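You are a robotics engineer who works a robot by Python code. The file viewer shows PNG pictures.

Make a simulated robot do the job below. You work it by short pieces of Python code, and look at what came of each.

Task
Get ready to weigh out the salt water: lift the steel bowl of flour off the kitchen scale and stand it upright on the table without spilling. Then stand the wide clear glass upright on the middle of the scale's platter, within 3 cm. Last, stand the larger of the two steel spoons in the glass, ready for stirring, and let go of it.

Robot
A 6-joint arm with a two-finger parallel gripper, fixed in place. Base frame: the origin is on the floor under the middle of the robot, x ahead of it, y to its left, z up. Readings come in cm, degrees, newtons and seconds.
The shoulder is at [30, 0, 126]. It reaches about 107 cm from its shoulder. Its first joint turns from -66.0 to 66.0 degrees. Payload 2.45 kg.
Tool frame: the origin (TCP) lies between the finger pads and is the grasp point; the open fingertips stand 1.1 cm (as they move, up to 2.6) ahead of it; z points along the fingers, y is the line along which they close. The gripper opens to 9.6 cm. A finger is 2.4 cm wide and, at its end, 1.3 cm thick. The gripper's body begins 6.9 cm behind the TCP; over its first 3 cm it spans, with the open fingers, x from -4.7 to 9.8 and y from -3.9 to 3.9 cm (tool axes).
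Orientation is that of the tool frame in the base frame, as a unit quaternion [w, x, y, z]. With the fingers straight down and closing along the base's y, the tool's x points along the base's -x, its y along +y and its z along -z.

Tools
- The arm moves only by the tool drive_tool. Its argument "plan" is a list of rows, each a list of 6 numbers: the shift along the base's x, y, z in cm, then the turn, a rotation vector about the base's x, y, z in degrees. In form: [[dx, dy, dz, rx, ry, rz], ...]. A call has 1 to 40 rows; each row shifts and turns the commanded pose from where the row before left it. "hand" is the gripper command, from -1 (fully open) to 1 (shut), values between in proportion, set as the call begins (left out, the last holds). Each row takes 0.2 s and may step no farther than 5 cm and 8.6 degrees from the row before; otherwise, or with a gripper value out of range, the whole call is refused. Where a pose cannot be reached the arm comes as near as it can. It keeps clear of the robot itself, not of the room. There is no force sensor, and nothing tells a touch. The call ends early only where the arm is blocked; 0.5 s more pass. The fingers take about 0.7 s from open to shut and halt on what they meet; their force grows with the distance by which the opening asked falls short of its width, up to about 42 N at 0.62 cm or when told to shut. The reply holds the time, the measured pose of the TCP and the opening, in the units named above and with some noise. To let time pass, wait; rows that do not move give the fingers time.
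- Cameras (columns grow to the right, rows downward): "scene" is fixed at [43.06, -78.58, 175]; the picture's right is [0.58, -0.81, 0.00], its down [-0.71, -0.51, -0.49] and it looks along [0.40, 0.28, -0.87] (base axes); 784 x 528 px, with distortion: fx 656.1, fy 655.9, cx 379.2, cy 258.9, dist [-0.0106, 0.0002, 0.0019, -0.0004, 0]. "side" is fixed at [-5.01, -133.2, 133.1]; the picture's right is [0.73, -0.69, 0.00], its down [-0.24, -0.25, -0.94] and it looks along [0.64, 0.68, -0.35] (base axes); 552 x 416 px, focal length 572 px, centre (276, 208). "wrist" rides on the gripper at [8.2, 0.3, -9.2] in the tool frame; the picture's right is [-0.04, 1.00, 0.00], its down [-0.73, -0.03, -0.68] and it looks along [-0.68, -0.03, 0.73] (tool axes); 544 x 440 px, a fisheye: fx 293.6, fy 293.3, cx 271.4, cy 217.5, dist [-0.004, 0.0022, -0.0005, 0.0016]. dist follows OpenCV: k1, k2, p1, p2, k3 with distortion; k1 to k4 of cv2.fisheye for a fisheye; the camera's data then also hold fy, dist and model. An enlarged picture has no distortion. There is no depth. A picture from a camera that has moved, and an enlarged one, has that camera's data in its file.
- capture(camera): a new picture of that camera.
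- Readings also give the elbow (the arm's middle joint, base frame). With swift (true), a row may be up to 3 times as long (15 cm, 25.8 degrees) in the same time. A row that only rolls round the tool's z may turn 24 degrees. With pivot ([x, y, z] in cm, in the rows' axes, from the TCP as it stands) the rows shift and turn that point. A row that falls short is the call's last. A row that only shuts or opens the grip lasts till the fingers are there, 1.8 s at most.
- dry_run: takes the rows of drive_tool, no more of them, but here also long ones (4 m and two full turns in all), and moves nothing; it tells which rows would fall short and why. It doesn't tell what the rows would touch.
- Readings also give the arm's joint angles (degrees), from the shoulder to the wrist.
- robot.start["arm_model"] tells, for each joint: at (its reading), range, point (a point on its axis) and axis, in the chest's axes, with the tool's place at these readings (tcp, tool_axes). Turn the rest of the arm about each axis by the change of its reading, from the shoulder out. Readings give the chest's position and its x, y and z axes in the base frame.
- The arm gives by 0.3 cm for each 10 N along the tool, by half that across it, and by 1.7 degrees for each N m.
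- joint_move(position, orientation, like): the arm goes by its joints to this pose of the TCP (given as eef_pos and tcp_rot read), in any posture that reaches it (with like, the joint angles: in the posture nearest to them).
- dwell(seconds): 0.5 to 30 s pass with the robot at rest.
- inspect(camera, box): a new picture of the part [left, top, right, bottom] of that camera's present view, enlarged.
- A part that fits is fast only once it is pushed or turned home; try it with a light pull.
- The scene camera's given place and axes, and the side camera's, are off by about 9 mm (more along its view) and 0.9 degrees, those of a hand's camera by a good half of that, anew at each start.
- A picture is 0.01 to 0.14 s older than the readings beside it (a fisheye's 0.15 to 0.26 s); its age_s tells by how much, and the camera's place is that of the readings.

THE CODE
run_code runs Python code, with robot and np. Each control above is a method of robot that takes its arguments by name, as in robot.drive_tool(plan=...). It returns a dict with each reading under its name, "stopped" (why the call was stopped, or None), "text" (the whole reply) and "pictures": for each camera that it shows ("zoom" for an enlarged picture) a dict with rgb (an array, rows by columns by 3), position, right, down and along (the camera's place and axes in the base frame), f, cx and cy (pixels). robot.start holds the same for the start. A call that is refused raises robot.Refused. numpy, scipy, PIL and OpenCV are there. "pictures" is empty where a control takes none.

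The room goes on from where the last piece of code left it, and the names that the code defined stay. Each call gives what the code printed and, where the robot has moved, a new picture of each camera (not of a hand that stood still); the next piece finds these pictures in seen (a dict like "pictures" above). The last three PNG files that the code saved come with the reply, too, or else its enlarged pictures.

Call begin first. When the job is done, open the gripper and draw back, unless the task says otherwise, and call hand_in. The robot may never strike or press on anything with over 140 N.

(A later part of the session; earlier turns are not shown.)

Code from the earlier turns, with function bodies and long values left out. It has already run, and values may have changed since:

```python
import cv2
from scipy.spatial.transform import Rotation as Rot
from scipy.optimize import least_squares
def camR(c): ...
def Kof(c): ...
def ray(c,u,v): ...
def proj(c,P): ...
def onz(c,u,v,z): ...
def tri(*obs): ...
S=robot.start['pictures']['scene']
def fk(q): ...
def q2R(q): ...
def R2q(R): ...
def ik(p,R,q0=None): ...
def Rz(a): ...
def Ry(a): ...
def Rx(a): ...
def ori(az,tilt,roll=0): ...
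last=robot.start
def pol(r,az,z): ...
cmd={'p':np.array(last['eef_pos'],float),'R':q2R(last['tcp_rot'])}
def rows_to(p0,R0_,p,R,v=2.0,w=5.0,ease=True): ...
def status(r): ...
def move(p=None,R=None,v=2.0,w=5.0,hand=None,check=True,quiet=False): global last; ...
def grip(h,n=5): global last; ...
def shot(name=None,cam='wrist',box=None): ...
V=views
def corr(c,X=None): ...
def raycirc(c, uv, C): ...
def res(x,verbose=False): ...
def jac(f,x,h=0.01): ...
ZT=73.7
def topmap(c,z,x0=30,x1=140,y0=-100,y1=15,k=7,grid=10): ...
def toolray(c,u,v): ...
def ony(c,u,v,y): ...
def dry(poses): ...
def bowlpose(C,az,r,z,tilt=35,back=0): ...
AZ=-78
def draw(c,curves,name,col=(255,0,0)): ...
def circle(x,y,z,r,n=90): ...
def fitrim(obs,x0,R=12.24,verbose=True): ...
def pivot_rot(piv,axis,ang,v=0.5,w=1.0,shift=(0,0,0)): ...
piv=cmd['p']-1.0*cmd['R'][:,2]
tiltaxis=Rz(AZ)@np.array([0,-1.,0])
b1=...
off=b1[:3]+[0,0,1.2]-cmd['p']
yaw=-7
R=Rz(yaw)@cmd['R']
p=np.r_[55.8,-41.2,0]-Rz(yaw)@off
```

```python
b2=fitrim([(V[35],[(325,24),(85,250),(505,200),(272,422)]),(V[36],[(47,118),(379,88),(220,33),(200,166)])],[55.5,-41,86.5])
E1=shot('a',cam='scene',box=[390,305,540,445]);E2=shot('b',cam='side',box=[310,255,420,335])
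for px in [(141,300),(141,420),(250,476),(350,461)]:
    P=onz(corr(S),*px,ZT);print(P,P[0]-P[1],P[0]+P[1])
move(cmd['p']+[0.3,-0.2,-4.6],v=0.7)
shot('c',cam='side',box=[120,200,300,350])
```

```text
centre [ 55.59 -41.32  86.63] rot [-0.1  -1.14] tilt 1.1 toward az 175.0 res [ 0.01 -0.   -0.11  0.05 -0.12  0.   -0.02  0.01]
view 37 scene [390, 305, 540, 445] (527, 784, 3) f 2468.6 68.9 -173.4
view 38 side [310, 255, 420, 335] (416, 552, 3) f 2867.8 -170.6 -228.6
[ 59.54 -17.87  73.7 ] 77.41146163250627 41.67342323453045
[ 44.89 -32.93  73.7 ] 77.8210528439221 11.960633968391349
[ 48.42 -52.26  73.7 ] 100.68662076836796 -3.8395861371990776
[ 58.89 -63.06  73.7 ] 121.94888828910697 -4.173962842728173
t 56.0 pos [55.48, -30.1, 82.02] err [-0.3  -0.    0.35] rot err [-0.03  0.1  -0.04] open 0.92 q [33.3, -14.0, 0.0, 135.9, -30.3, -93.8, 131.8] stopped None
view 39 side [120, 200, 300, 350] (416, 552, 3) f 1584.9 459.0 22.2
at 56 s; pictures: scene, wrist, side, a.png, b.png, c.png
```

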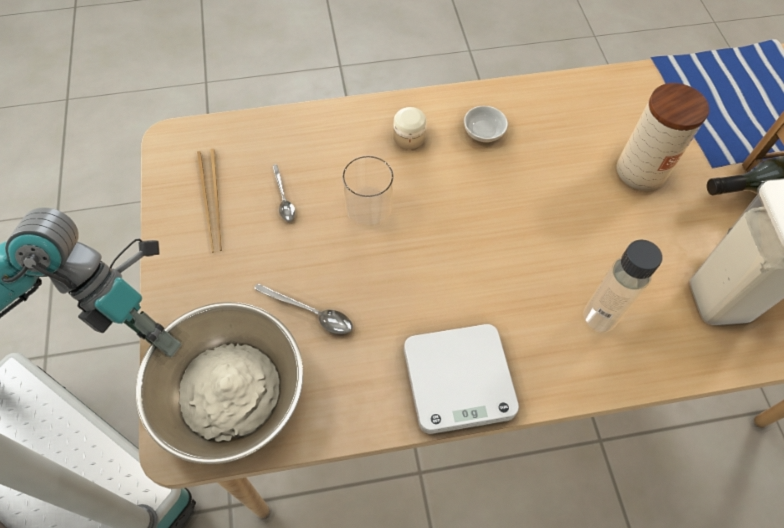

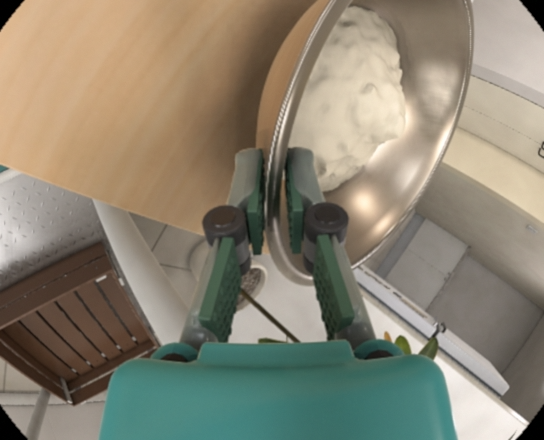

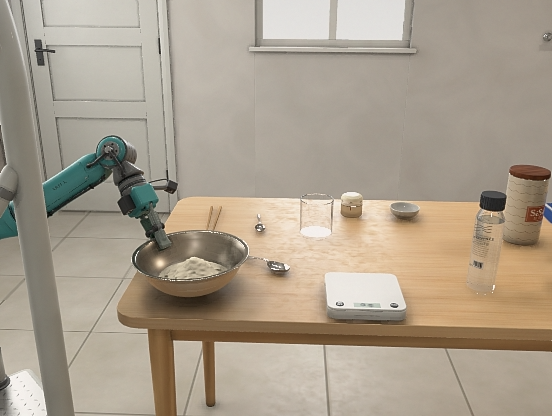

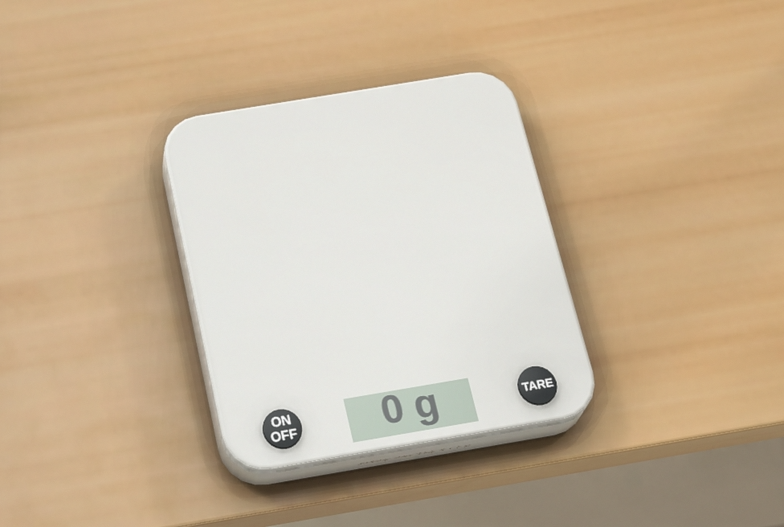

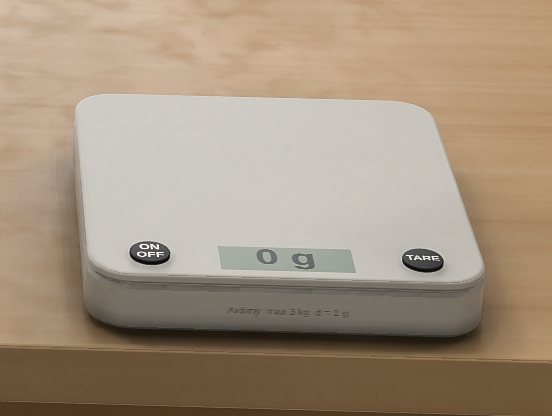

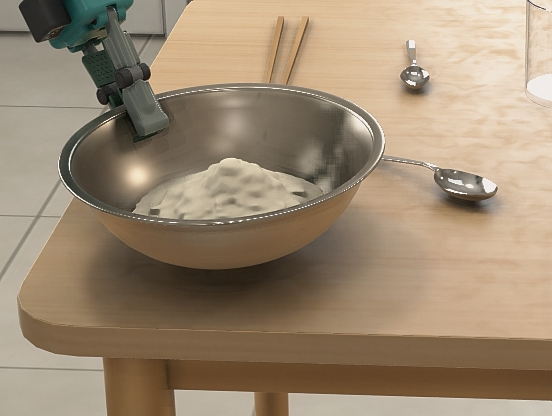

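```python
c1,c2=corr(E1),corr(E2)
for a,b in [((344,398),(218,246)),((468,378),(355,250)),((479,420),(357,273)),((353,442),(221,270)),((282,428),(150,251)),((537,385),(423,258))]:
    print(*tri((c1,*a),(c2,*b)))
def line(p,q): return np.cross([*p,1],[*q,1])
L=[line((166,180),(219,440)),line((195,115),(465,74)),line((517,100),(592,375)),line((260,469),(565,419))]
cs=[]
for i in range(4):
    h=np.cross(L[i],L[(i+1)%4]);cs.append(onz(c1,h[0]/h[2],h[1]/h[2],76.75))
cs=np.array(cs);print(cs,cs.mean(0),[np.linalg.norm(cs[i]-cs[i-1]) for i in range(4)])
move(cmd['p']+[0,0,-1.0],v=0.25)
shot('a',box=[200,0,480,300]);shot('c',cam='side',box=[120,200,300,350])
```

```text
[ 73.45 -71.66  76.7 ] [0.04 0.04]
[ 77.16 -75.38  76.71] [0.06 0.06]
[ 75.88 -76.58  76.72] [0.02 0.02]
[ 72.16 -72.92  76.68] [0.04 0.04]
[ 70.93 -70.32  76.85] [0.02 0.02]
[ 78.43 -77.76  76.92] [0. 0.]
[[ 78.87 -58.61  76.75]
 [ 89.9  -69.63  76.75]
 [ 79.04 -80.48  76.75]
 [ 68.11 -69.55  76.75]] [ 78.98 -69.57  76.75] [np.float64(15.345264595814175), np.float64(15.595216981418348), np.float64(15.351418326280921), np.float64(15.457491145155139)]
t 57.9 pos [55.49, -30.19, 81.04] err [-0.29 -0.09  0.37] rot err [-0.03  0.1  -0.04] open 0.92 q [33.2, -14.6, 0.0, 134.7, -30.4, -92.3, 132.8] stopped None
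view 40 wrist [200, 0, 480, 300] (544, 544, 3) f 351.3 125.0 419.6
view 41 side [120, 200, 300, 350] (416, 552, 3) f 1584.9 459.0 22.2
at 58 s; pictures: scene, wrist, side, a.png, c.png
```

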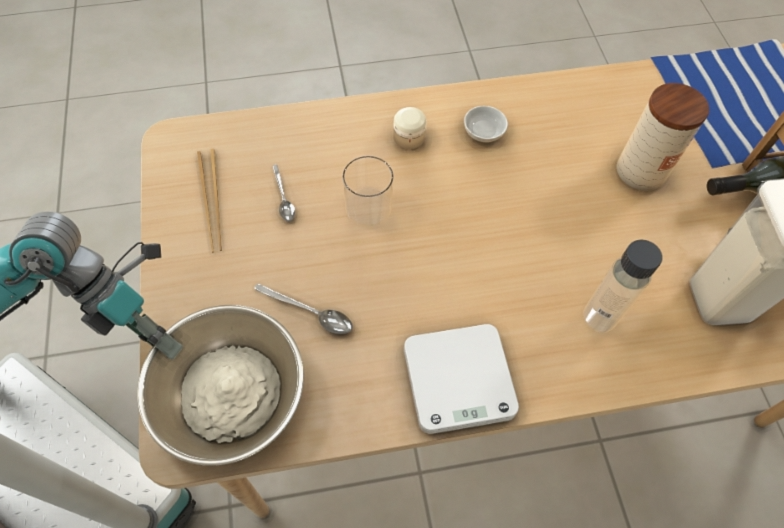

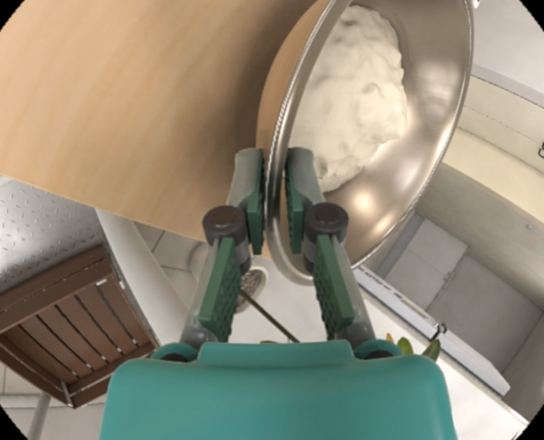

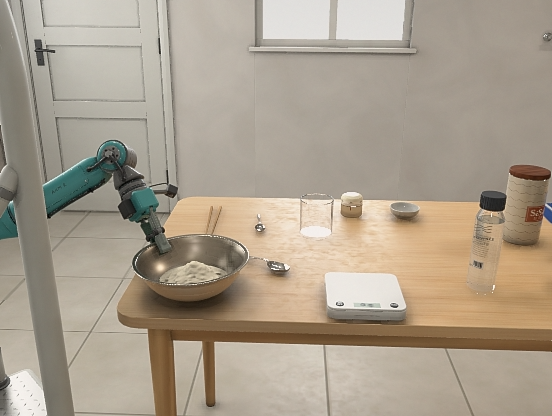

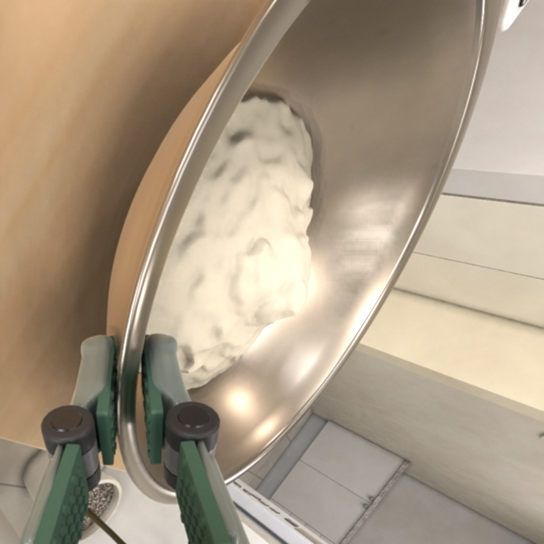

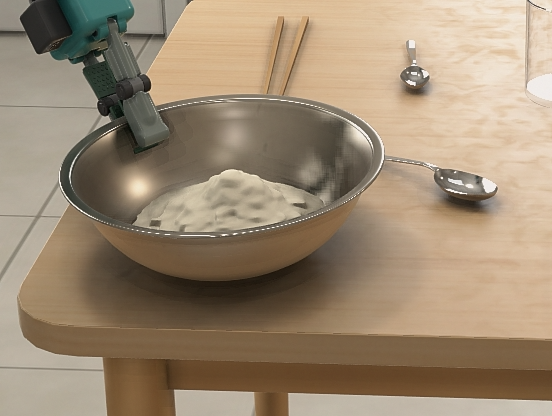

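```python
move(cmd['p']+[0,0,-0.55],v=0.15)
shot('a',box=[200,0,480,300]);shot('c',cam='side',box=[120,200,300,350])
```

```text
t 59.3 pos [55.58, -29.74, 80.96] err [-0.2   0.36  0.84] rot err [-1.01  0.2   0.03] open 0.92 q [32.5, -15.2, 0.0, 134.4, -31.5, -91.1, 133.7] stopped None
view 42 wrist [200, 0, 480, 300] (544, 544, 3) f 351.3 125.0 419.6
view 43 side [120, 200, 300, 350] (416, 552, 3) f 1584.9 459.0 22.2
at 59 s; pictures: scene, wrist, side, a.png, c.png
```

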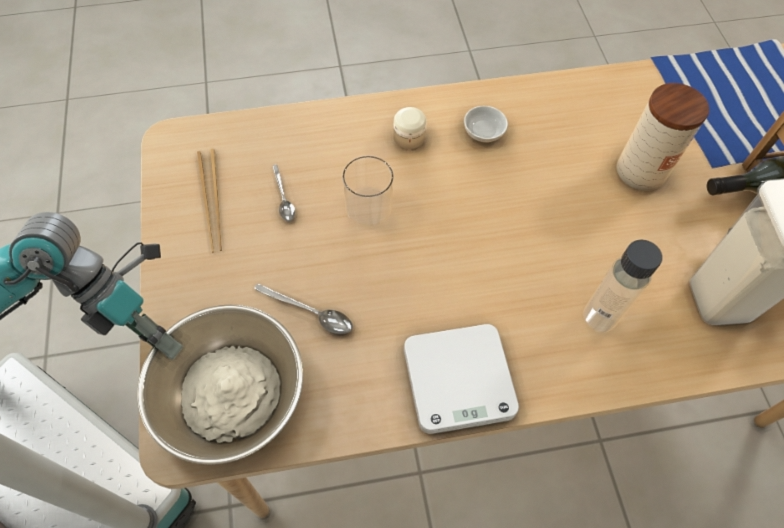

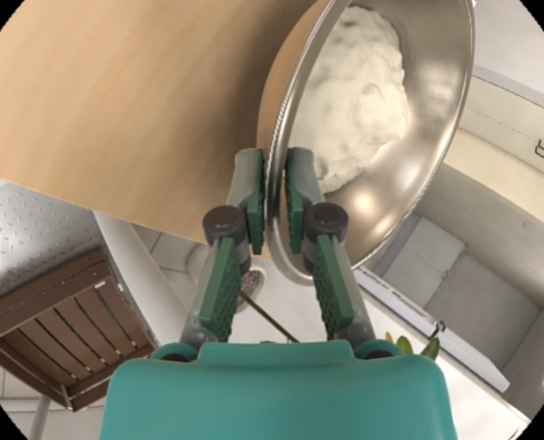

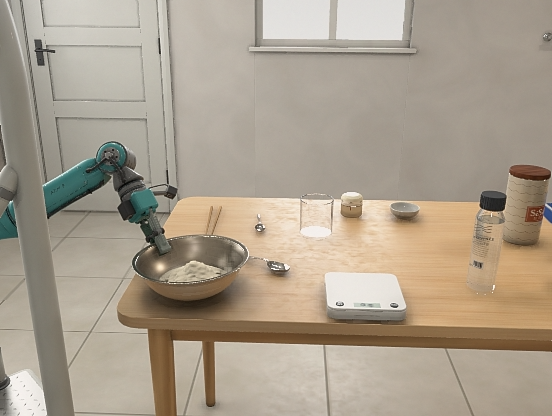

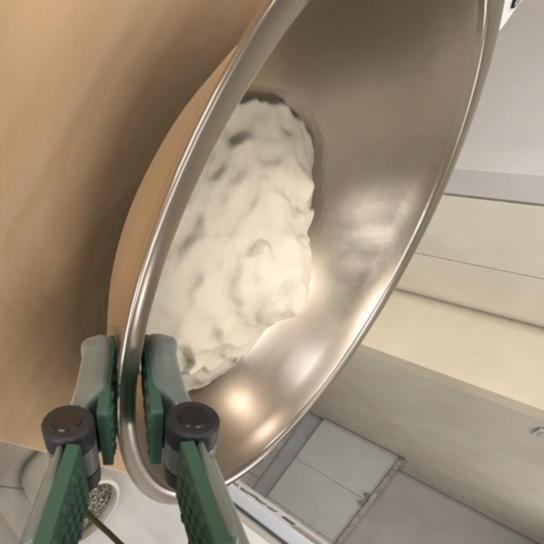

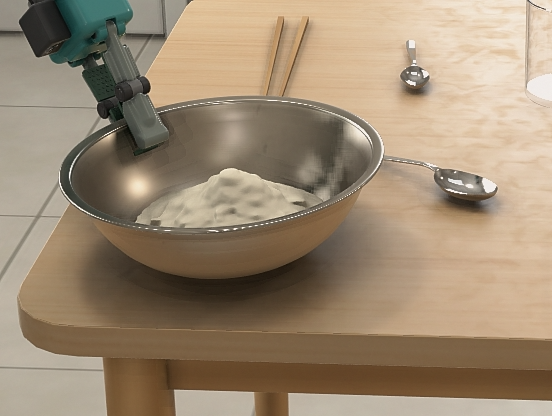

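```python
move(cmd['p']+[0,0.1,0.2],v=0.2)
grip(0.72,4);grip(0.55,3);grip(0.25,3)
shot('a',box=[170,60,400,290]);shot('c',cam='side',box=[120,200,300,350])
```

```text
t 60.5 pos [55.56, -29.74, 80.98] err [-0.22  0.26  0.66] rot err [-1.01  0.09  0.07] open 0.98 q [32.6, -15.3, 0.0, 134.5, -31.3, -91.1, 133.6] stopped None
t 61.9 pos [55.56, -29.99, 80.6] err [-0.22  0.01  0.28] rot err [0.34 0.05 0.11] open 1.4 q [33.3, -14.9, 0.0, 134.5, -30.0, -92.0, 133.0] stopped None
t 63.1 pos [55.46, -29.91, 80.66] err [-0.32  0.09  0.34] rot err [0.33 0.08 0.22] open 2.21 q [33.3, -15.0, 0.0, 134.4, -30.0, -91.9, 133.0] stopped None
t 64.3 pos [55.66, -29.91, 80.59] err [-0.12  0.09  0.27] rot err [0.33 0.15 0.07] open 3.59 q [33.2, -14.9, 0.0, 134.3, -30.1, -92.0, 133.1] stopped None
view 44 wrist [170, 60, 400, 290] (544, 544, 3) f 586.2 235.5 381.4
view 45 side [120, 200, 300, 350] (416, 552, 3) f 1584.9 459.0 22.2
at 64 s; pictures: scene, wrist, side, a.png, c.png
```

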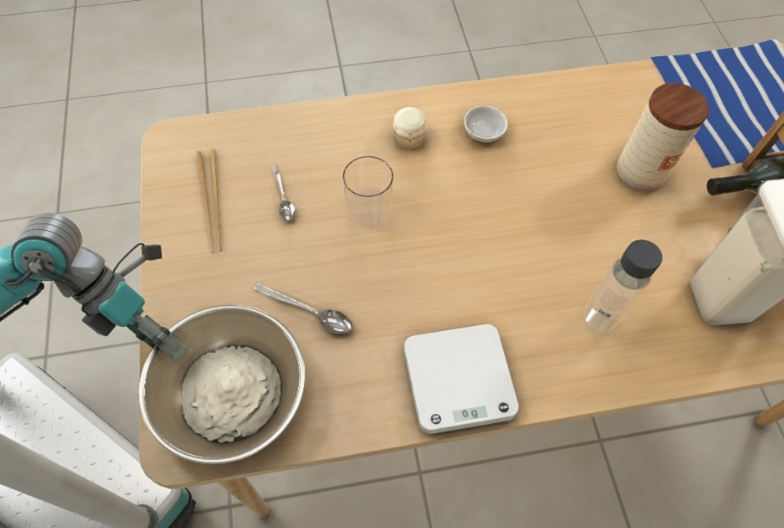

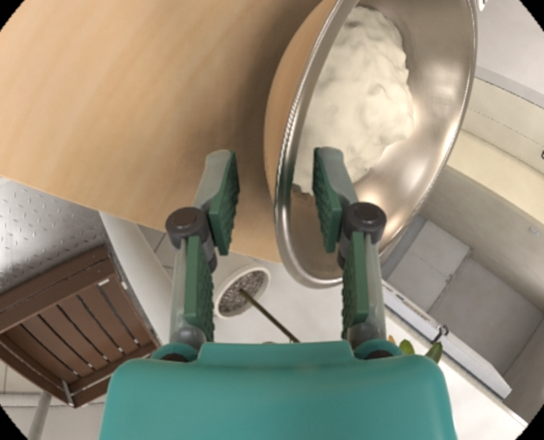

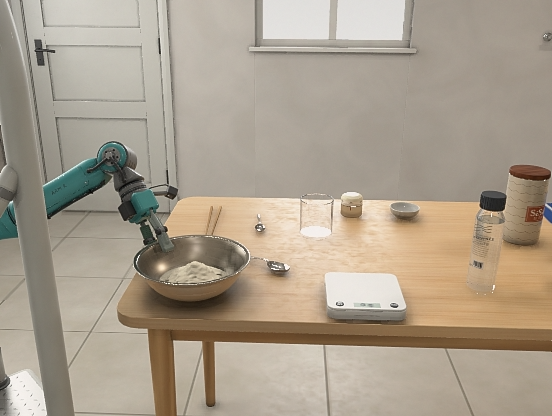

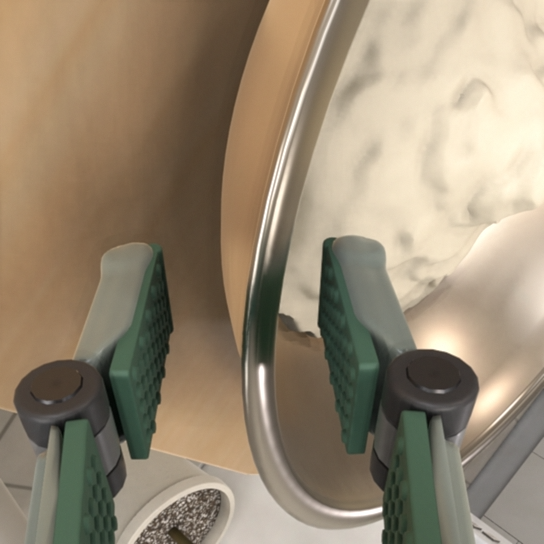

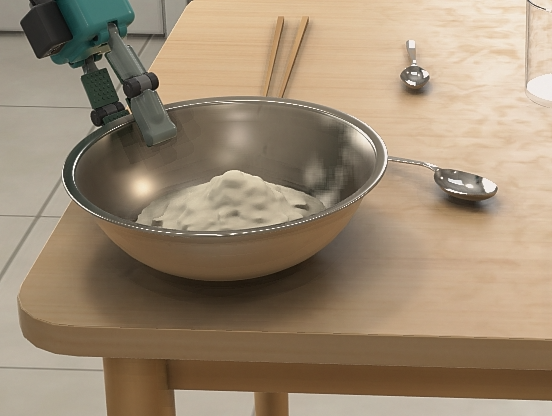

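```python
move(cmd['p']-6*cmd['R'][:,2]+0.3*cmd['R'][:,1],v=1.0)
move(cmd['p']+[6,2,4],v=1.5)
GC=np.array([97.44,-38.41]);GA=-30;GT=30
RGl=ori(GA,GT,0)
def glasspose(C,z,R,back=0): return np.r_[C[0],C[1],z]+R[:,2]*(1.0-back),R
move([80,-28,93],ori(GA,33,30),v=3,w=8,hand=-1)
move(*glasspose(GC,81.7,RGl,9),v=2.5,w=8)
c=shot('a',box=[160,40,400,280]);draw(c,[circle(*GC,83.83,4.34),circle(*GC,73.7,4.34)],'a')
```

```text
t 66.8 pos [55.3, -26.43, 85.31] err [-0.17 -0.04  0.2 ] rot err [0.23 0.08 0.22] open 3.59 q [27.2, -14.3, 0.0, 141.7, -33.4, -101.3, 133.2] stopped None
t 68.8 pos [61.19, -24.36, 89.35] err [-0.28  0.03  0.24] rot err [ 0.44  0.12 -0.03] open 3.59 q [19.1, -4.0, 0.0, 139.6, -38.8, -111.5, 133.3] stopped None
t 72.8 pos [79.88, -27.84, 93.31] err [-0.12  0.16  0.31] rot err [ 0.26  0.13 -0.14] open 9.58 q [29.2, 16.3, 0.0, 123.9, -0.4, -107.3, 30.7] stopped None
t 75.3 pos [93.8, -36.32, 88.92] err [-0.18  0.09  0.29] rot err [-0.29  0.08 -0.19] open 9.58 q [29.6, 31.5, 0.0, 91.7, -0.5, -92.9, 0.3] stopped None
view 46 wrist [160, 40, 400, 280] (544, 544, 3) f 540.9 249.5 412.4
at 75 s; pictures: scene, wrist, side, a.png
```

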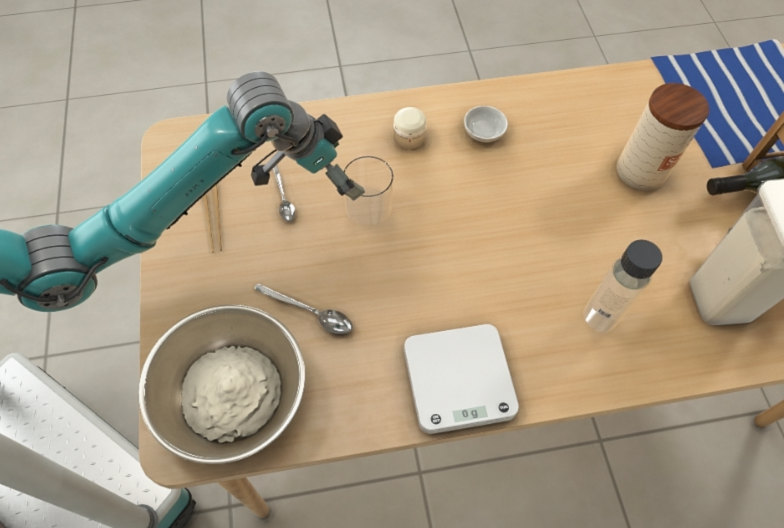

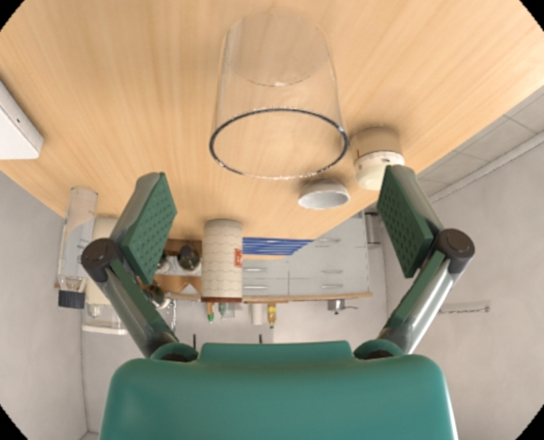

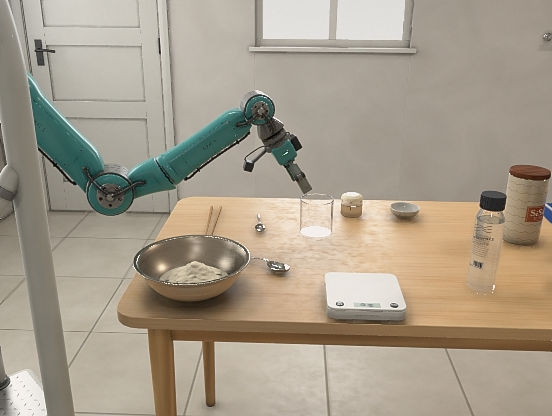

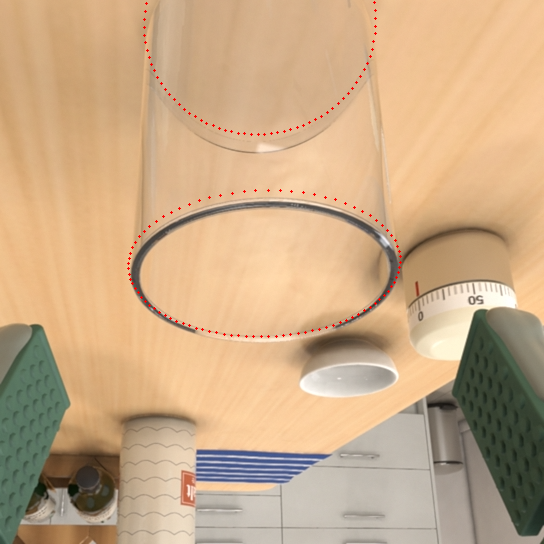

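```python
move(*glasspose(GC,81.7,RGl,5.5),v=1.0)
c=shot('a',box=[140,90,410,290])
```

```text
t 77.1 pos [95.4, -37.28, 85.74] err [-0.09  0.    0.14] rot err [-0.29  0.19 -0.09] open 9.58 q [29.6, 31.9, 0.0, 85.9, -0.5, -87.6, 0.4] stopped None
view 47 wrist [140, 90, 410, 290] (544, 544, 3) f 509.7 263.2 331.2
at 77 s; pictures: scene, wrist, side, a.png
```

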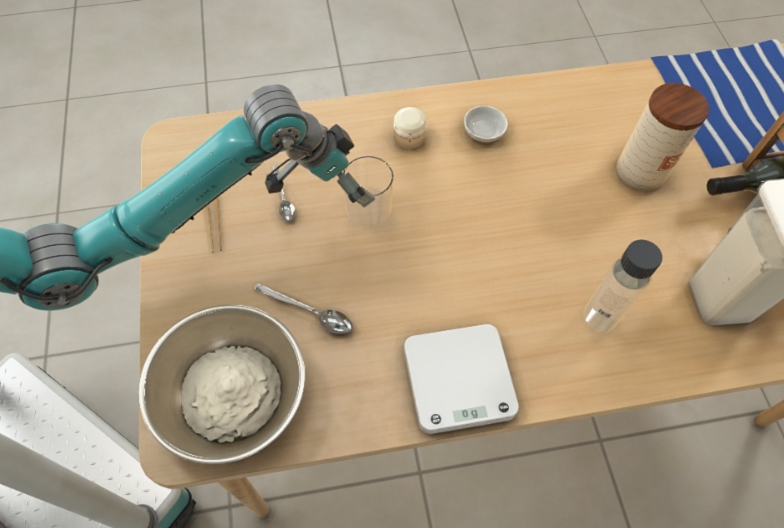

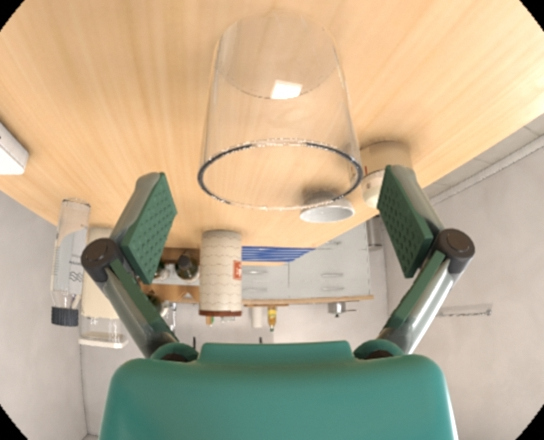

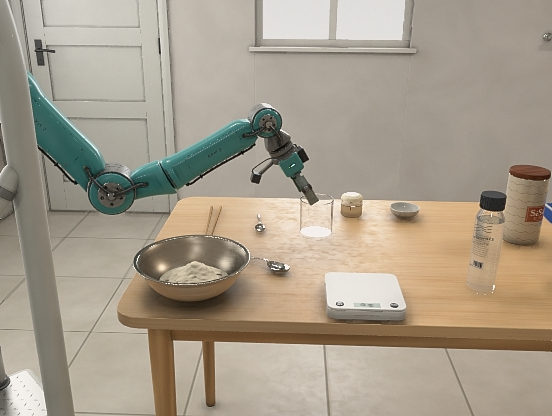

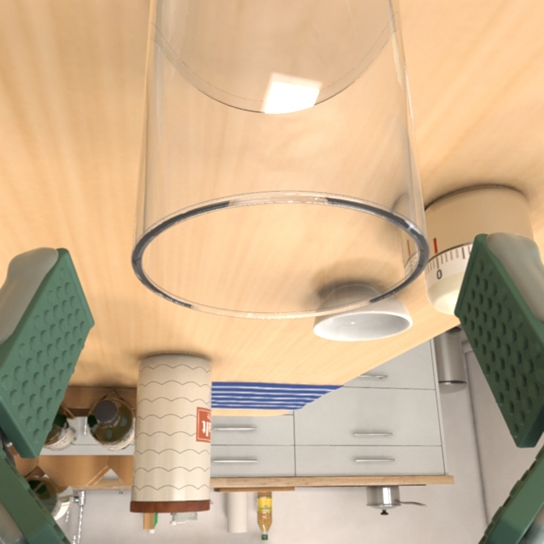

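```python
GC2=GC+0.2*RGl[:2,1]
move(*glasspose(GC2,81.7,RGl,5.0),v=0.5)
move(*glasspose(GC2,81.6,RGl,0),v=0.7)
c=shot('a',box=[110,120,440,340]);shot('b',cam='side',box=[270,160,370,250]);shot('c',cam='scene',box=[300,120,440,250])
```

```text
t 78.4 pos [95.58, -37.26, 85.43] err [-0.23 -0.02  0.27] rot err [-0.29  0.19 -0.09] open 9.58 q [29.5, 32.0, 0.0, 85.1, -0.6, -86.9, 0.5] stopped None
t 81.1 pos [97.62, -38.42, 81.01] err [-0.35  0.07  0.28] rot err [-0.29  0.19 -0.09] open 9.58 q [29.5, 33.4, 0.0, 76.0, -0.6, -79.2, 0.6] stopped None
view 48 wrist [110, 120, 440, 340] (544, 544, 3) f 401.3 264.2 248.8
view 49 side [270, 160, 370, 250] (416, 552, 3) f 2641.5 72.6 221.9
view 50 scene [300, 120, 440, 250] (527, 784, 3) f 2652.5 429.1 562.8
at 81 s; pictures: scene, wrist, side, a.png, b.png, c.png
```

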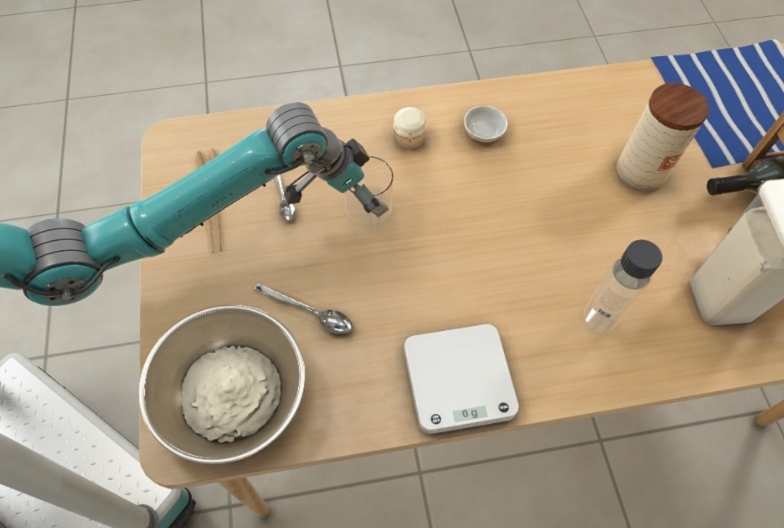

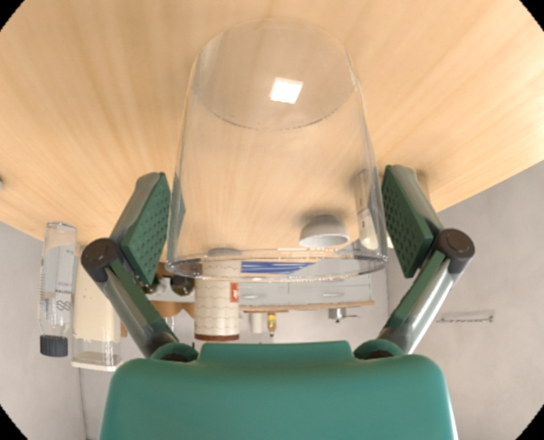

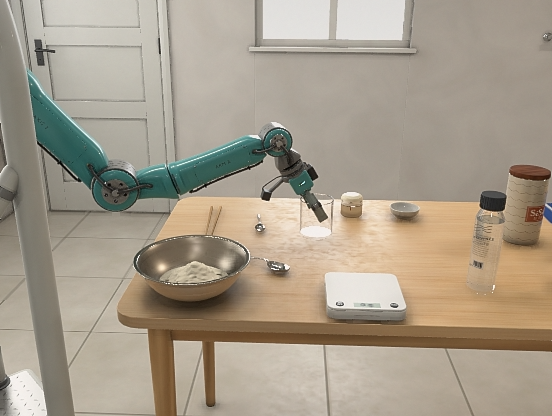

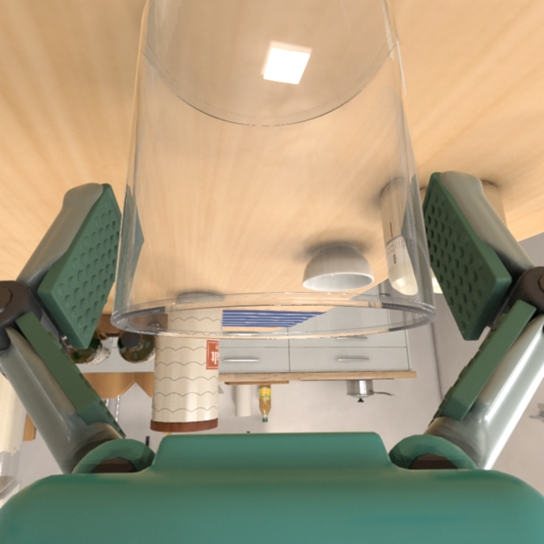

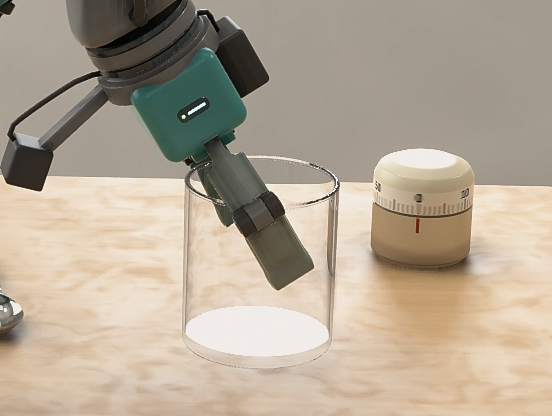

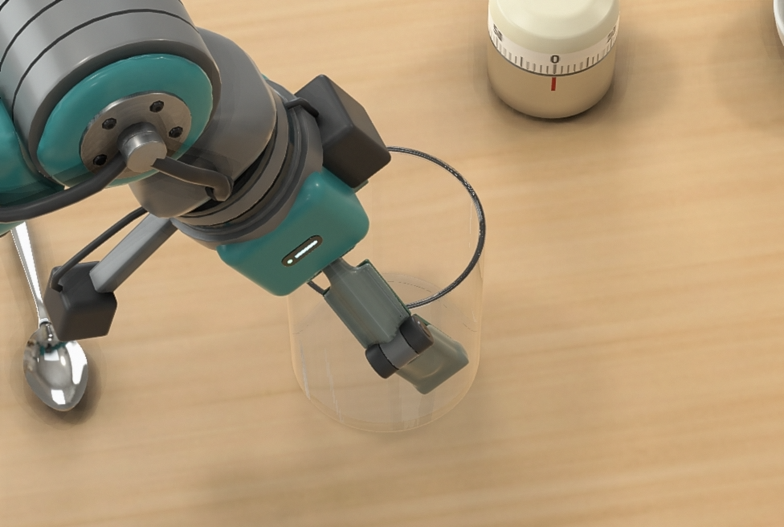

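```python
grip(1-8.15/4.815,6)
PGG=np.array(last['eef_pos']);shot('a',box=[110,120,440,340])
move(cmd['p']+[0,0,2],v=0.5)
shot('b',box=[110,120,440,340]);shot('c',cam='side',box=[270,160,370,250])
```

```text
t 82.8 pos [97.64, -38.51, 80.99] err [-0.33 -0.02  0.26] rot err [-0.29  0.19 -0.09] open 8.57 q [29.5, 33.4, 0.0, 76.0, -0.6, -79.3, 0.6] stopped None
view 51 wrist [110, 120, 440, 340] (544, 544, 3) f 401.3 264.2 248.8
t 84.5 pos [97.66, -38.45, 83.0] err [-0.31  0.04  0.27] rot err [-0.29  0.19 -0.09] open 8.57 q [29.5, 34.2, 0.0, 77.8, -0.6, -81.9, 0.6] stopped None
view 52 wrist [110, 120, 440, 340] (544, 544, 3) f 401.3 264.2 248.8
view 53 side [270, 160, 370, 250] (416, 552, 3) f 2641.5 72.6 221.9
at 85 s; pictures: scene, wrist, side, a.png, b.png, c.png
```

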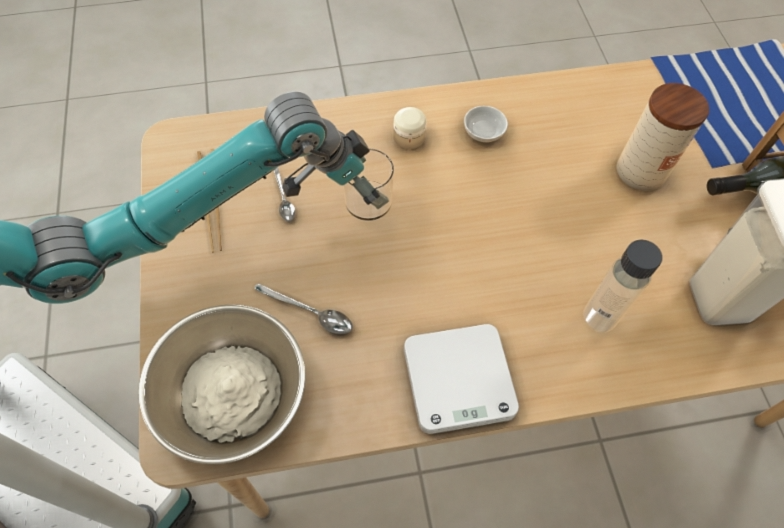

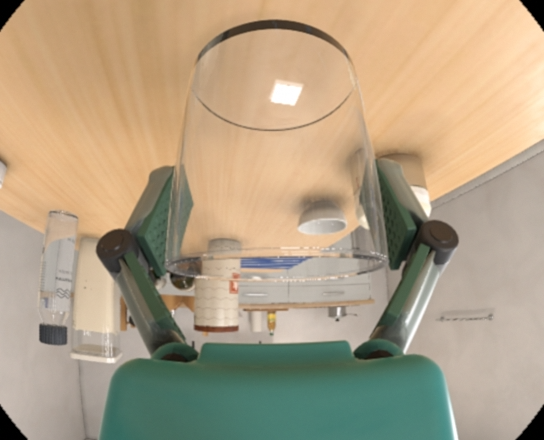

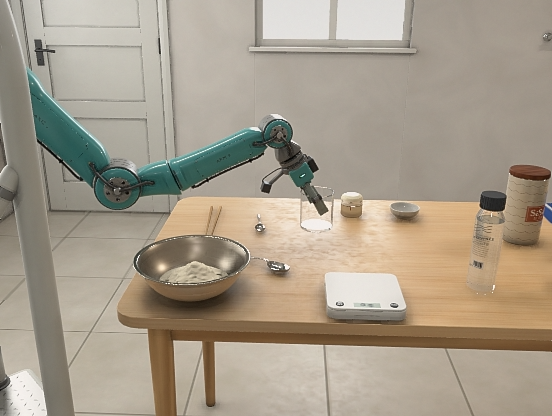

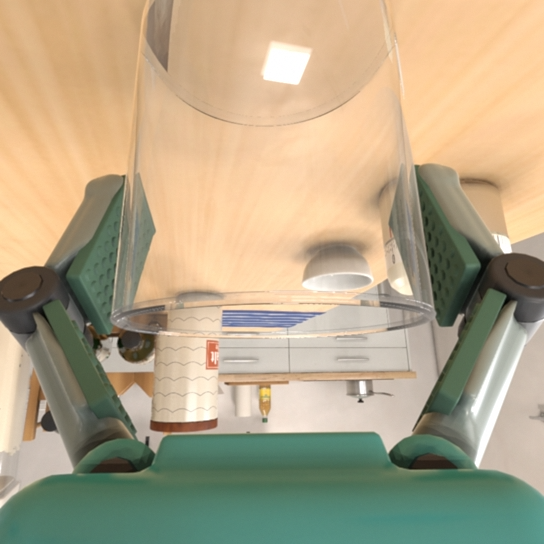

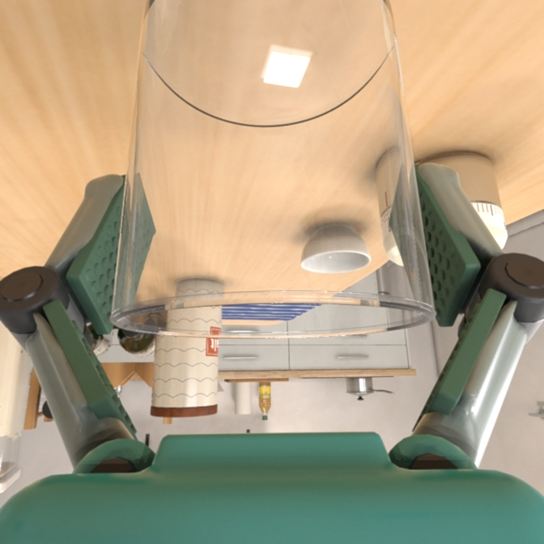

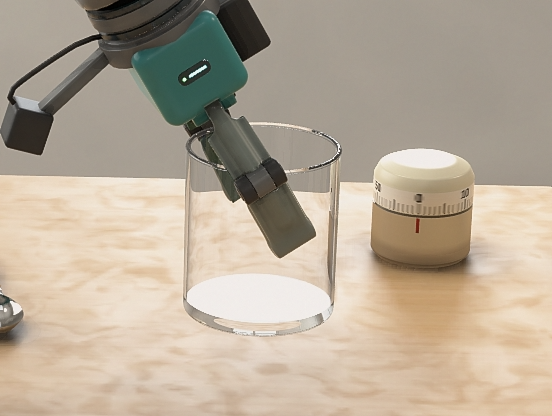

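```python
PC=np.array([78.98,-69.57]);GT2=np.array([79.6,-68.95])
move(cmd['p']+[0,0,5],v=1.2)
R2=ori(-54,30,0)
move(*glasspose(GT2,81.6+7,R2,0),v=1.8,w=2)
move(*glasspose(GT2,81.6+3+1.5,R2,0),v=0.7)
shot('a',box=[110,0,440,300]);shot('b',cam='side',box=[300,220,430,335]);shot('c',cam='scene',box=[380,280,540,445])
```

```text
t 86.7 pos [97.66, -38.46, 87.81] err [-0.31  0.03  0.08] rot err [-0.29  0.19 -0.09] open 8.57 q [29.5, 36.4, 0.0, 81.3, -0.6, -87.6, 0.5] stopped None
t 92.5 pos [79.67, -68.96, 88.01] err [-0.22  0.39  0.28] rot err [ 0.1   0.04 -0.02] open 8.57 q [54.5, 46.7, 0.0, 62.3, 0.3, -79.1, -0.5] stopped None
t 94.2 pos [79.6, -69.24, 85.55] err [-0.29  0.11  0.32] rot err [ 0.1   0.04 -0.02] open 8.57 q [54.5, 45.9, 0.0, 60.3, 0.3, -76.2, -0.5] stopped None
view 54 wrist [110, 0, 440, 300] (544, 544, 3) f 334.7 263.8 397.8
view 55 side [300, 220, 430, 335] (416, 552, 3) f 2067.2 -45.9 -43.4
view 56 scene [380, 280, 540, 445] (527, 784, 3) f 2094.3 133.8 -67.2
at 94 s; pictures: scene, wrist, side, a.png, b.png, c.png
```

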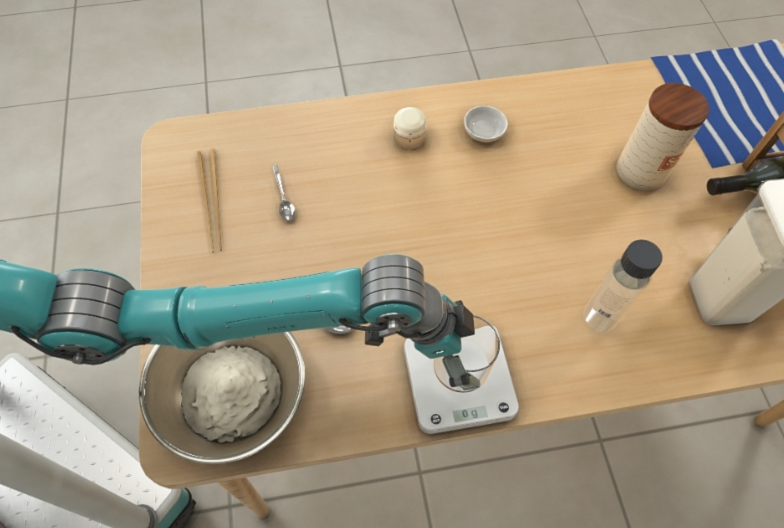

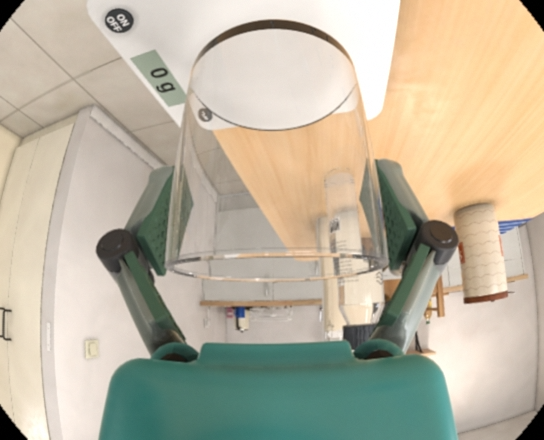

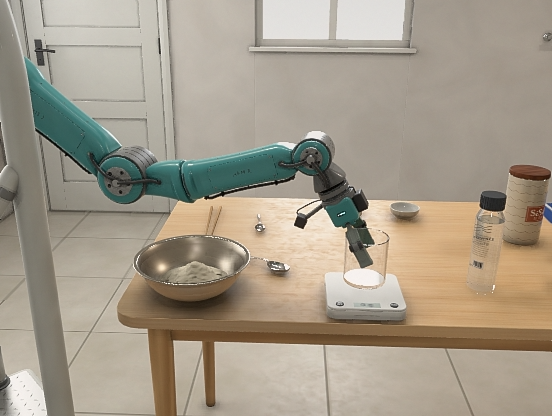

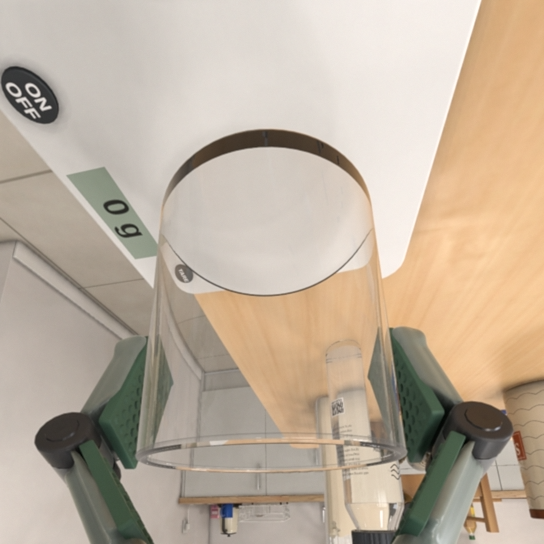

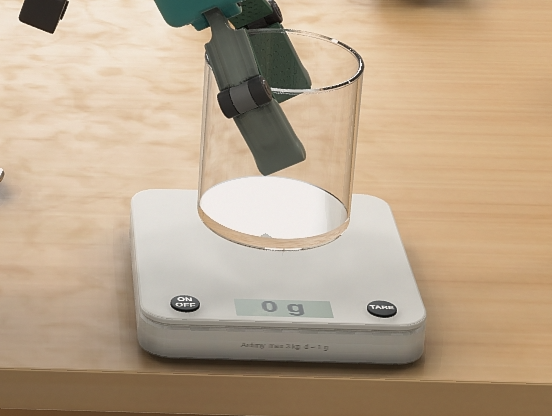

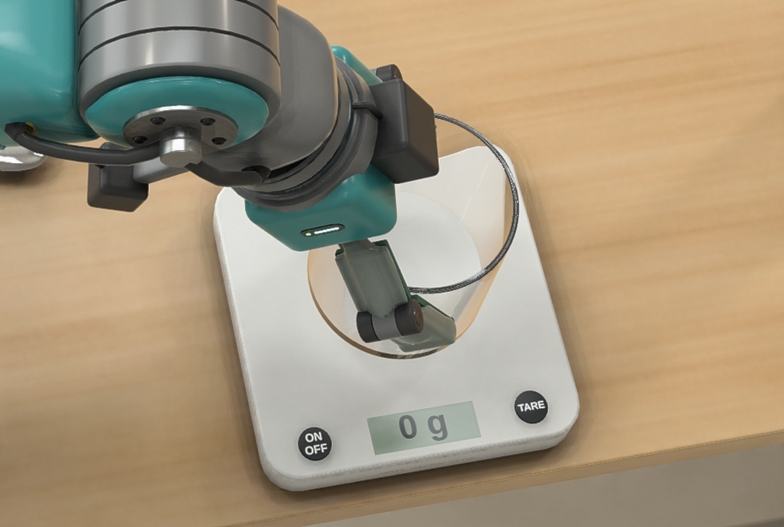

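```python
move(cmd['p']+[0,0,-1.3],v=0.3)
shot('a',cam='side',box=[300,220,430,335])
move(cmd['p']+[0,0,-0.25],v=0.1)
shot('b',cam='side',box=[300,220,430,335])
```

```text
t 96.0 pos [79.67, -69.15, 84.23] err [-0.22  0.2   0.3 ] rot err [ 0.1   0.04 -0.02] open 8.57 q [54.5, 45.6, 0.0, 58.9, 0.3, -74.5, -0.5] stopped None
view 57 side [300, 220, 430, 335] (416, 552, 3) f 2067.2 -45.9 -43.4
t 97.3 pos [79.61, -69.22, 83.92] err [-0.28  0.13  0.24] rot err [ 0.1   0.04 -0.02] open 8.57 q [54.4, 45.5, 0.0, 58.5, 0.3, -74.2, -0.5] stopped None
view 58 side [300, 220, 430, 335] (416, 552, 3) f 2067.2 -45.9 -43.4
at 97 s; pictures: scene, wrist, side, a.png, b.png
```

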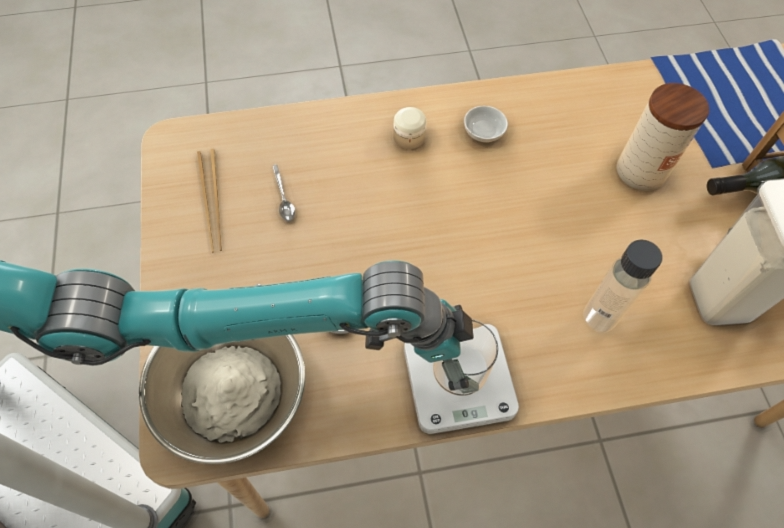

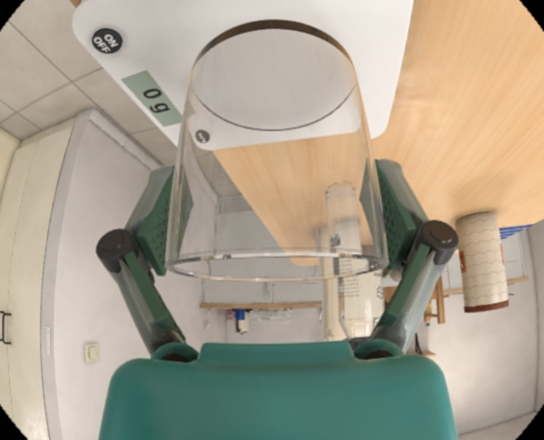

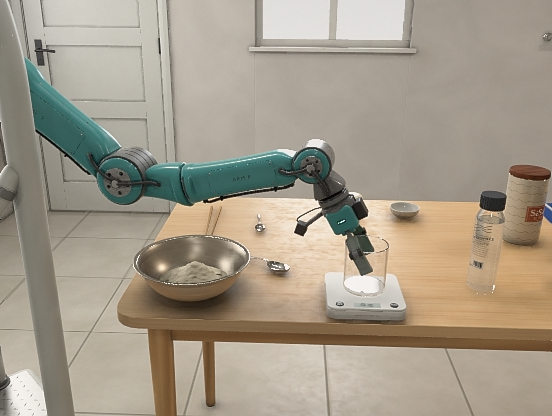

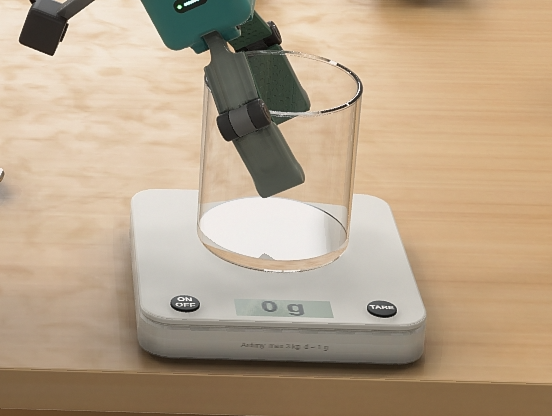

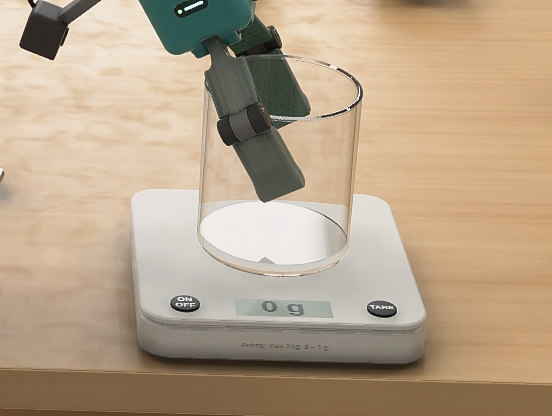

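```python
move(cmd['p']+[0,0,-0.2],v=0.1)
shot('b',cam='side',box=[300,220,430,335])
```

```text
t 98.6 pos [79.63, -69.19, 83.83] err [-0.26  0.16  0.35] rot err [ 0.1   0.04 -0.02] open 8.57 q [54.5, 45.5, 0.0, 58.5, 0.3, -74.1, -0.5] stopped None
view 59 side [300, 220, 430, 335] (416, 552, 3) f 2067.2 -45.9 -43.4
at 99 s; pictures: scene, wrist, side, b.png
```

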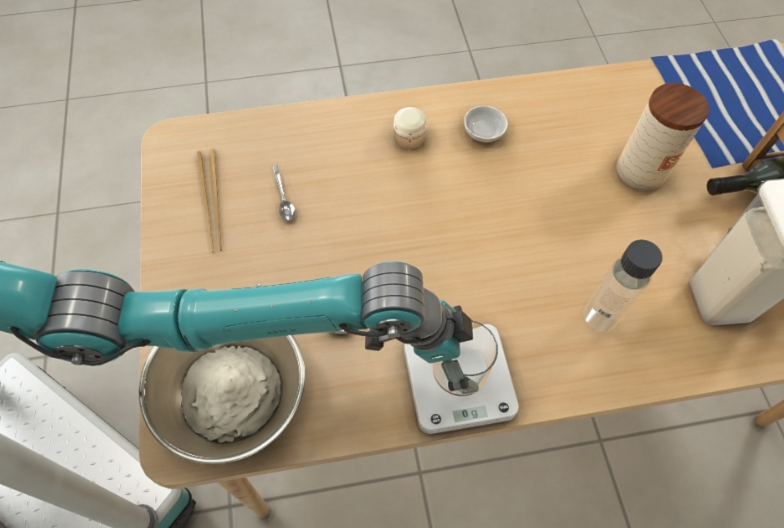

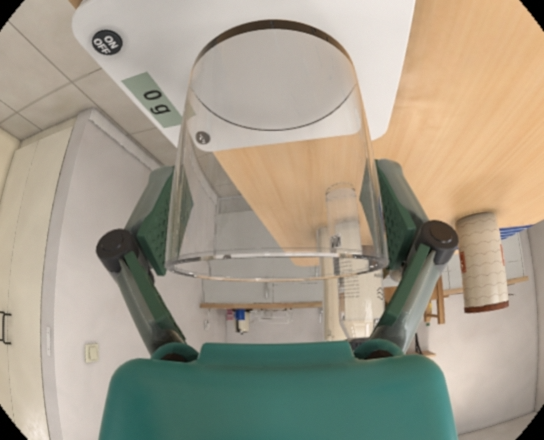

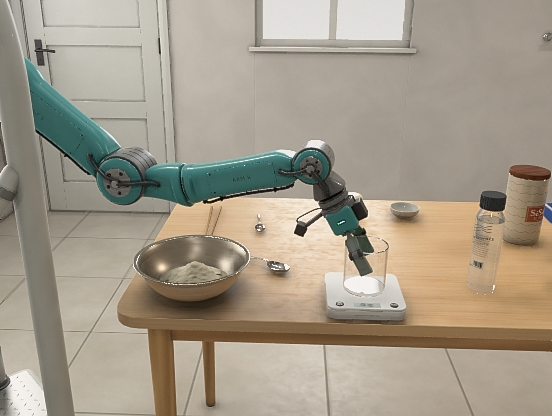

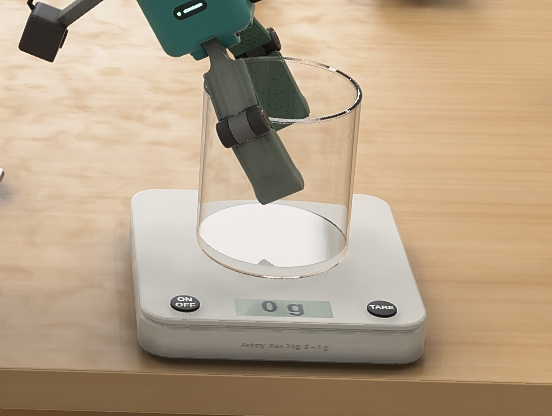

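```python
move(cmd['p']+[0,0,-0.2],v=0.1)
shot('b',cam='side',box=[300,220,430,335])
```

```text
t 99.9 pos [79.68, -69.2, 83.74] err [-0.21  0.15  0.46] rot err [ 0.1   0.04 -0.02] open 8.57 q [54.5, 45.4, 0.0, 58.6, 0.3, -74.0, -0.5] stopped None
view 60 side [300, 220, 430, 335] (416, 552, 3) f 2067.2 -45.9 -43.4
at 100 s; pictures: scene, wrist, side, b.png
```

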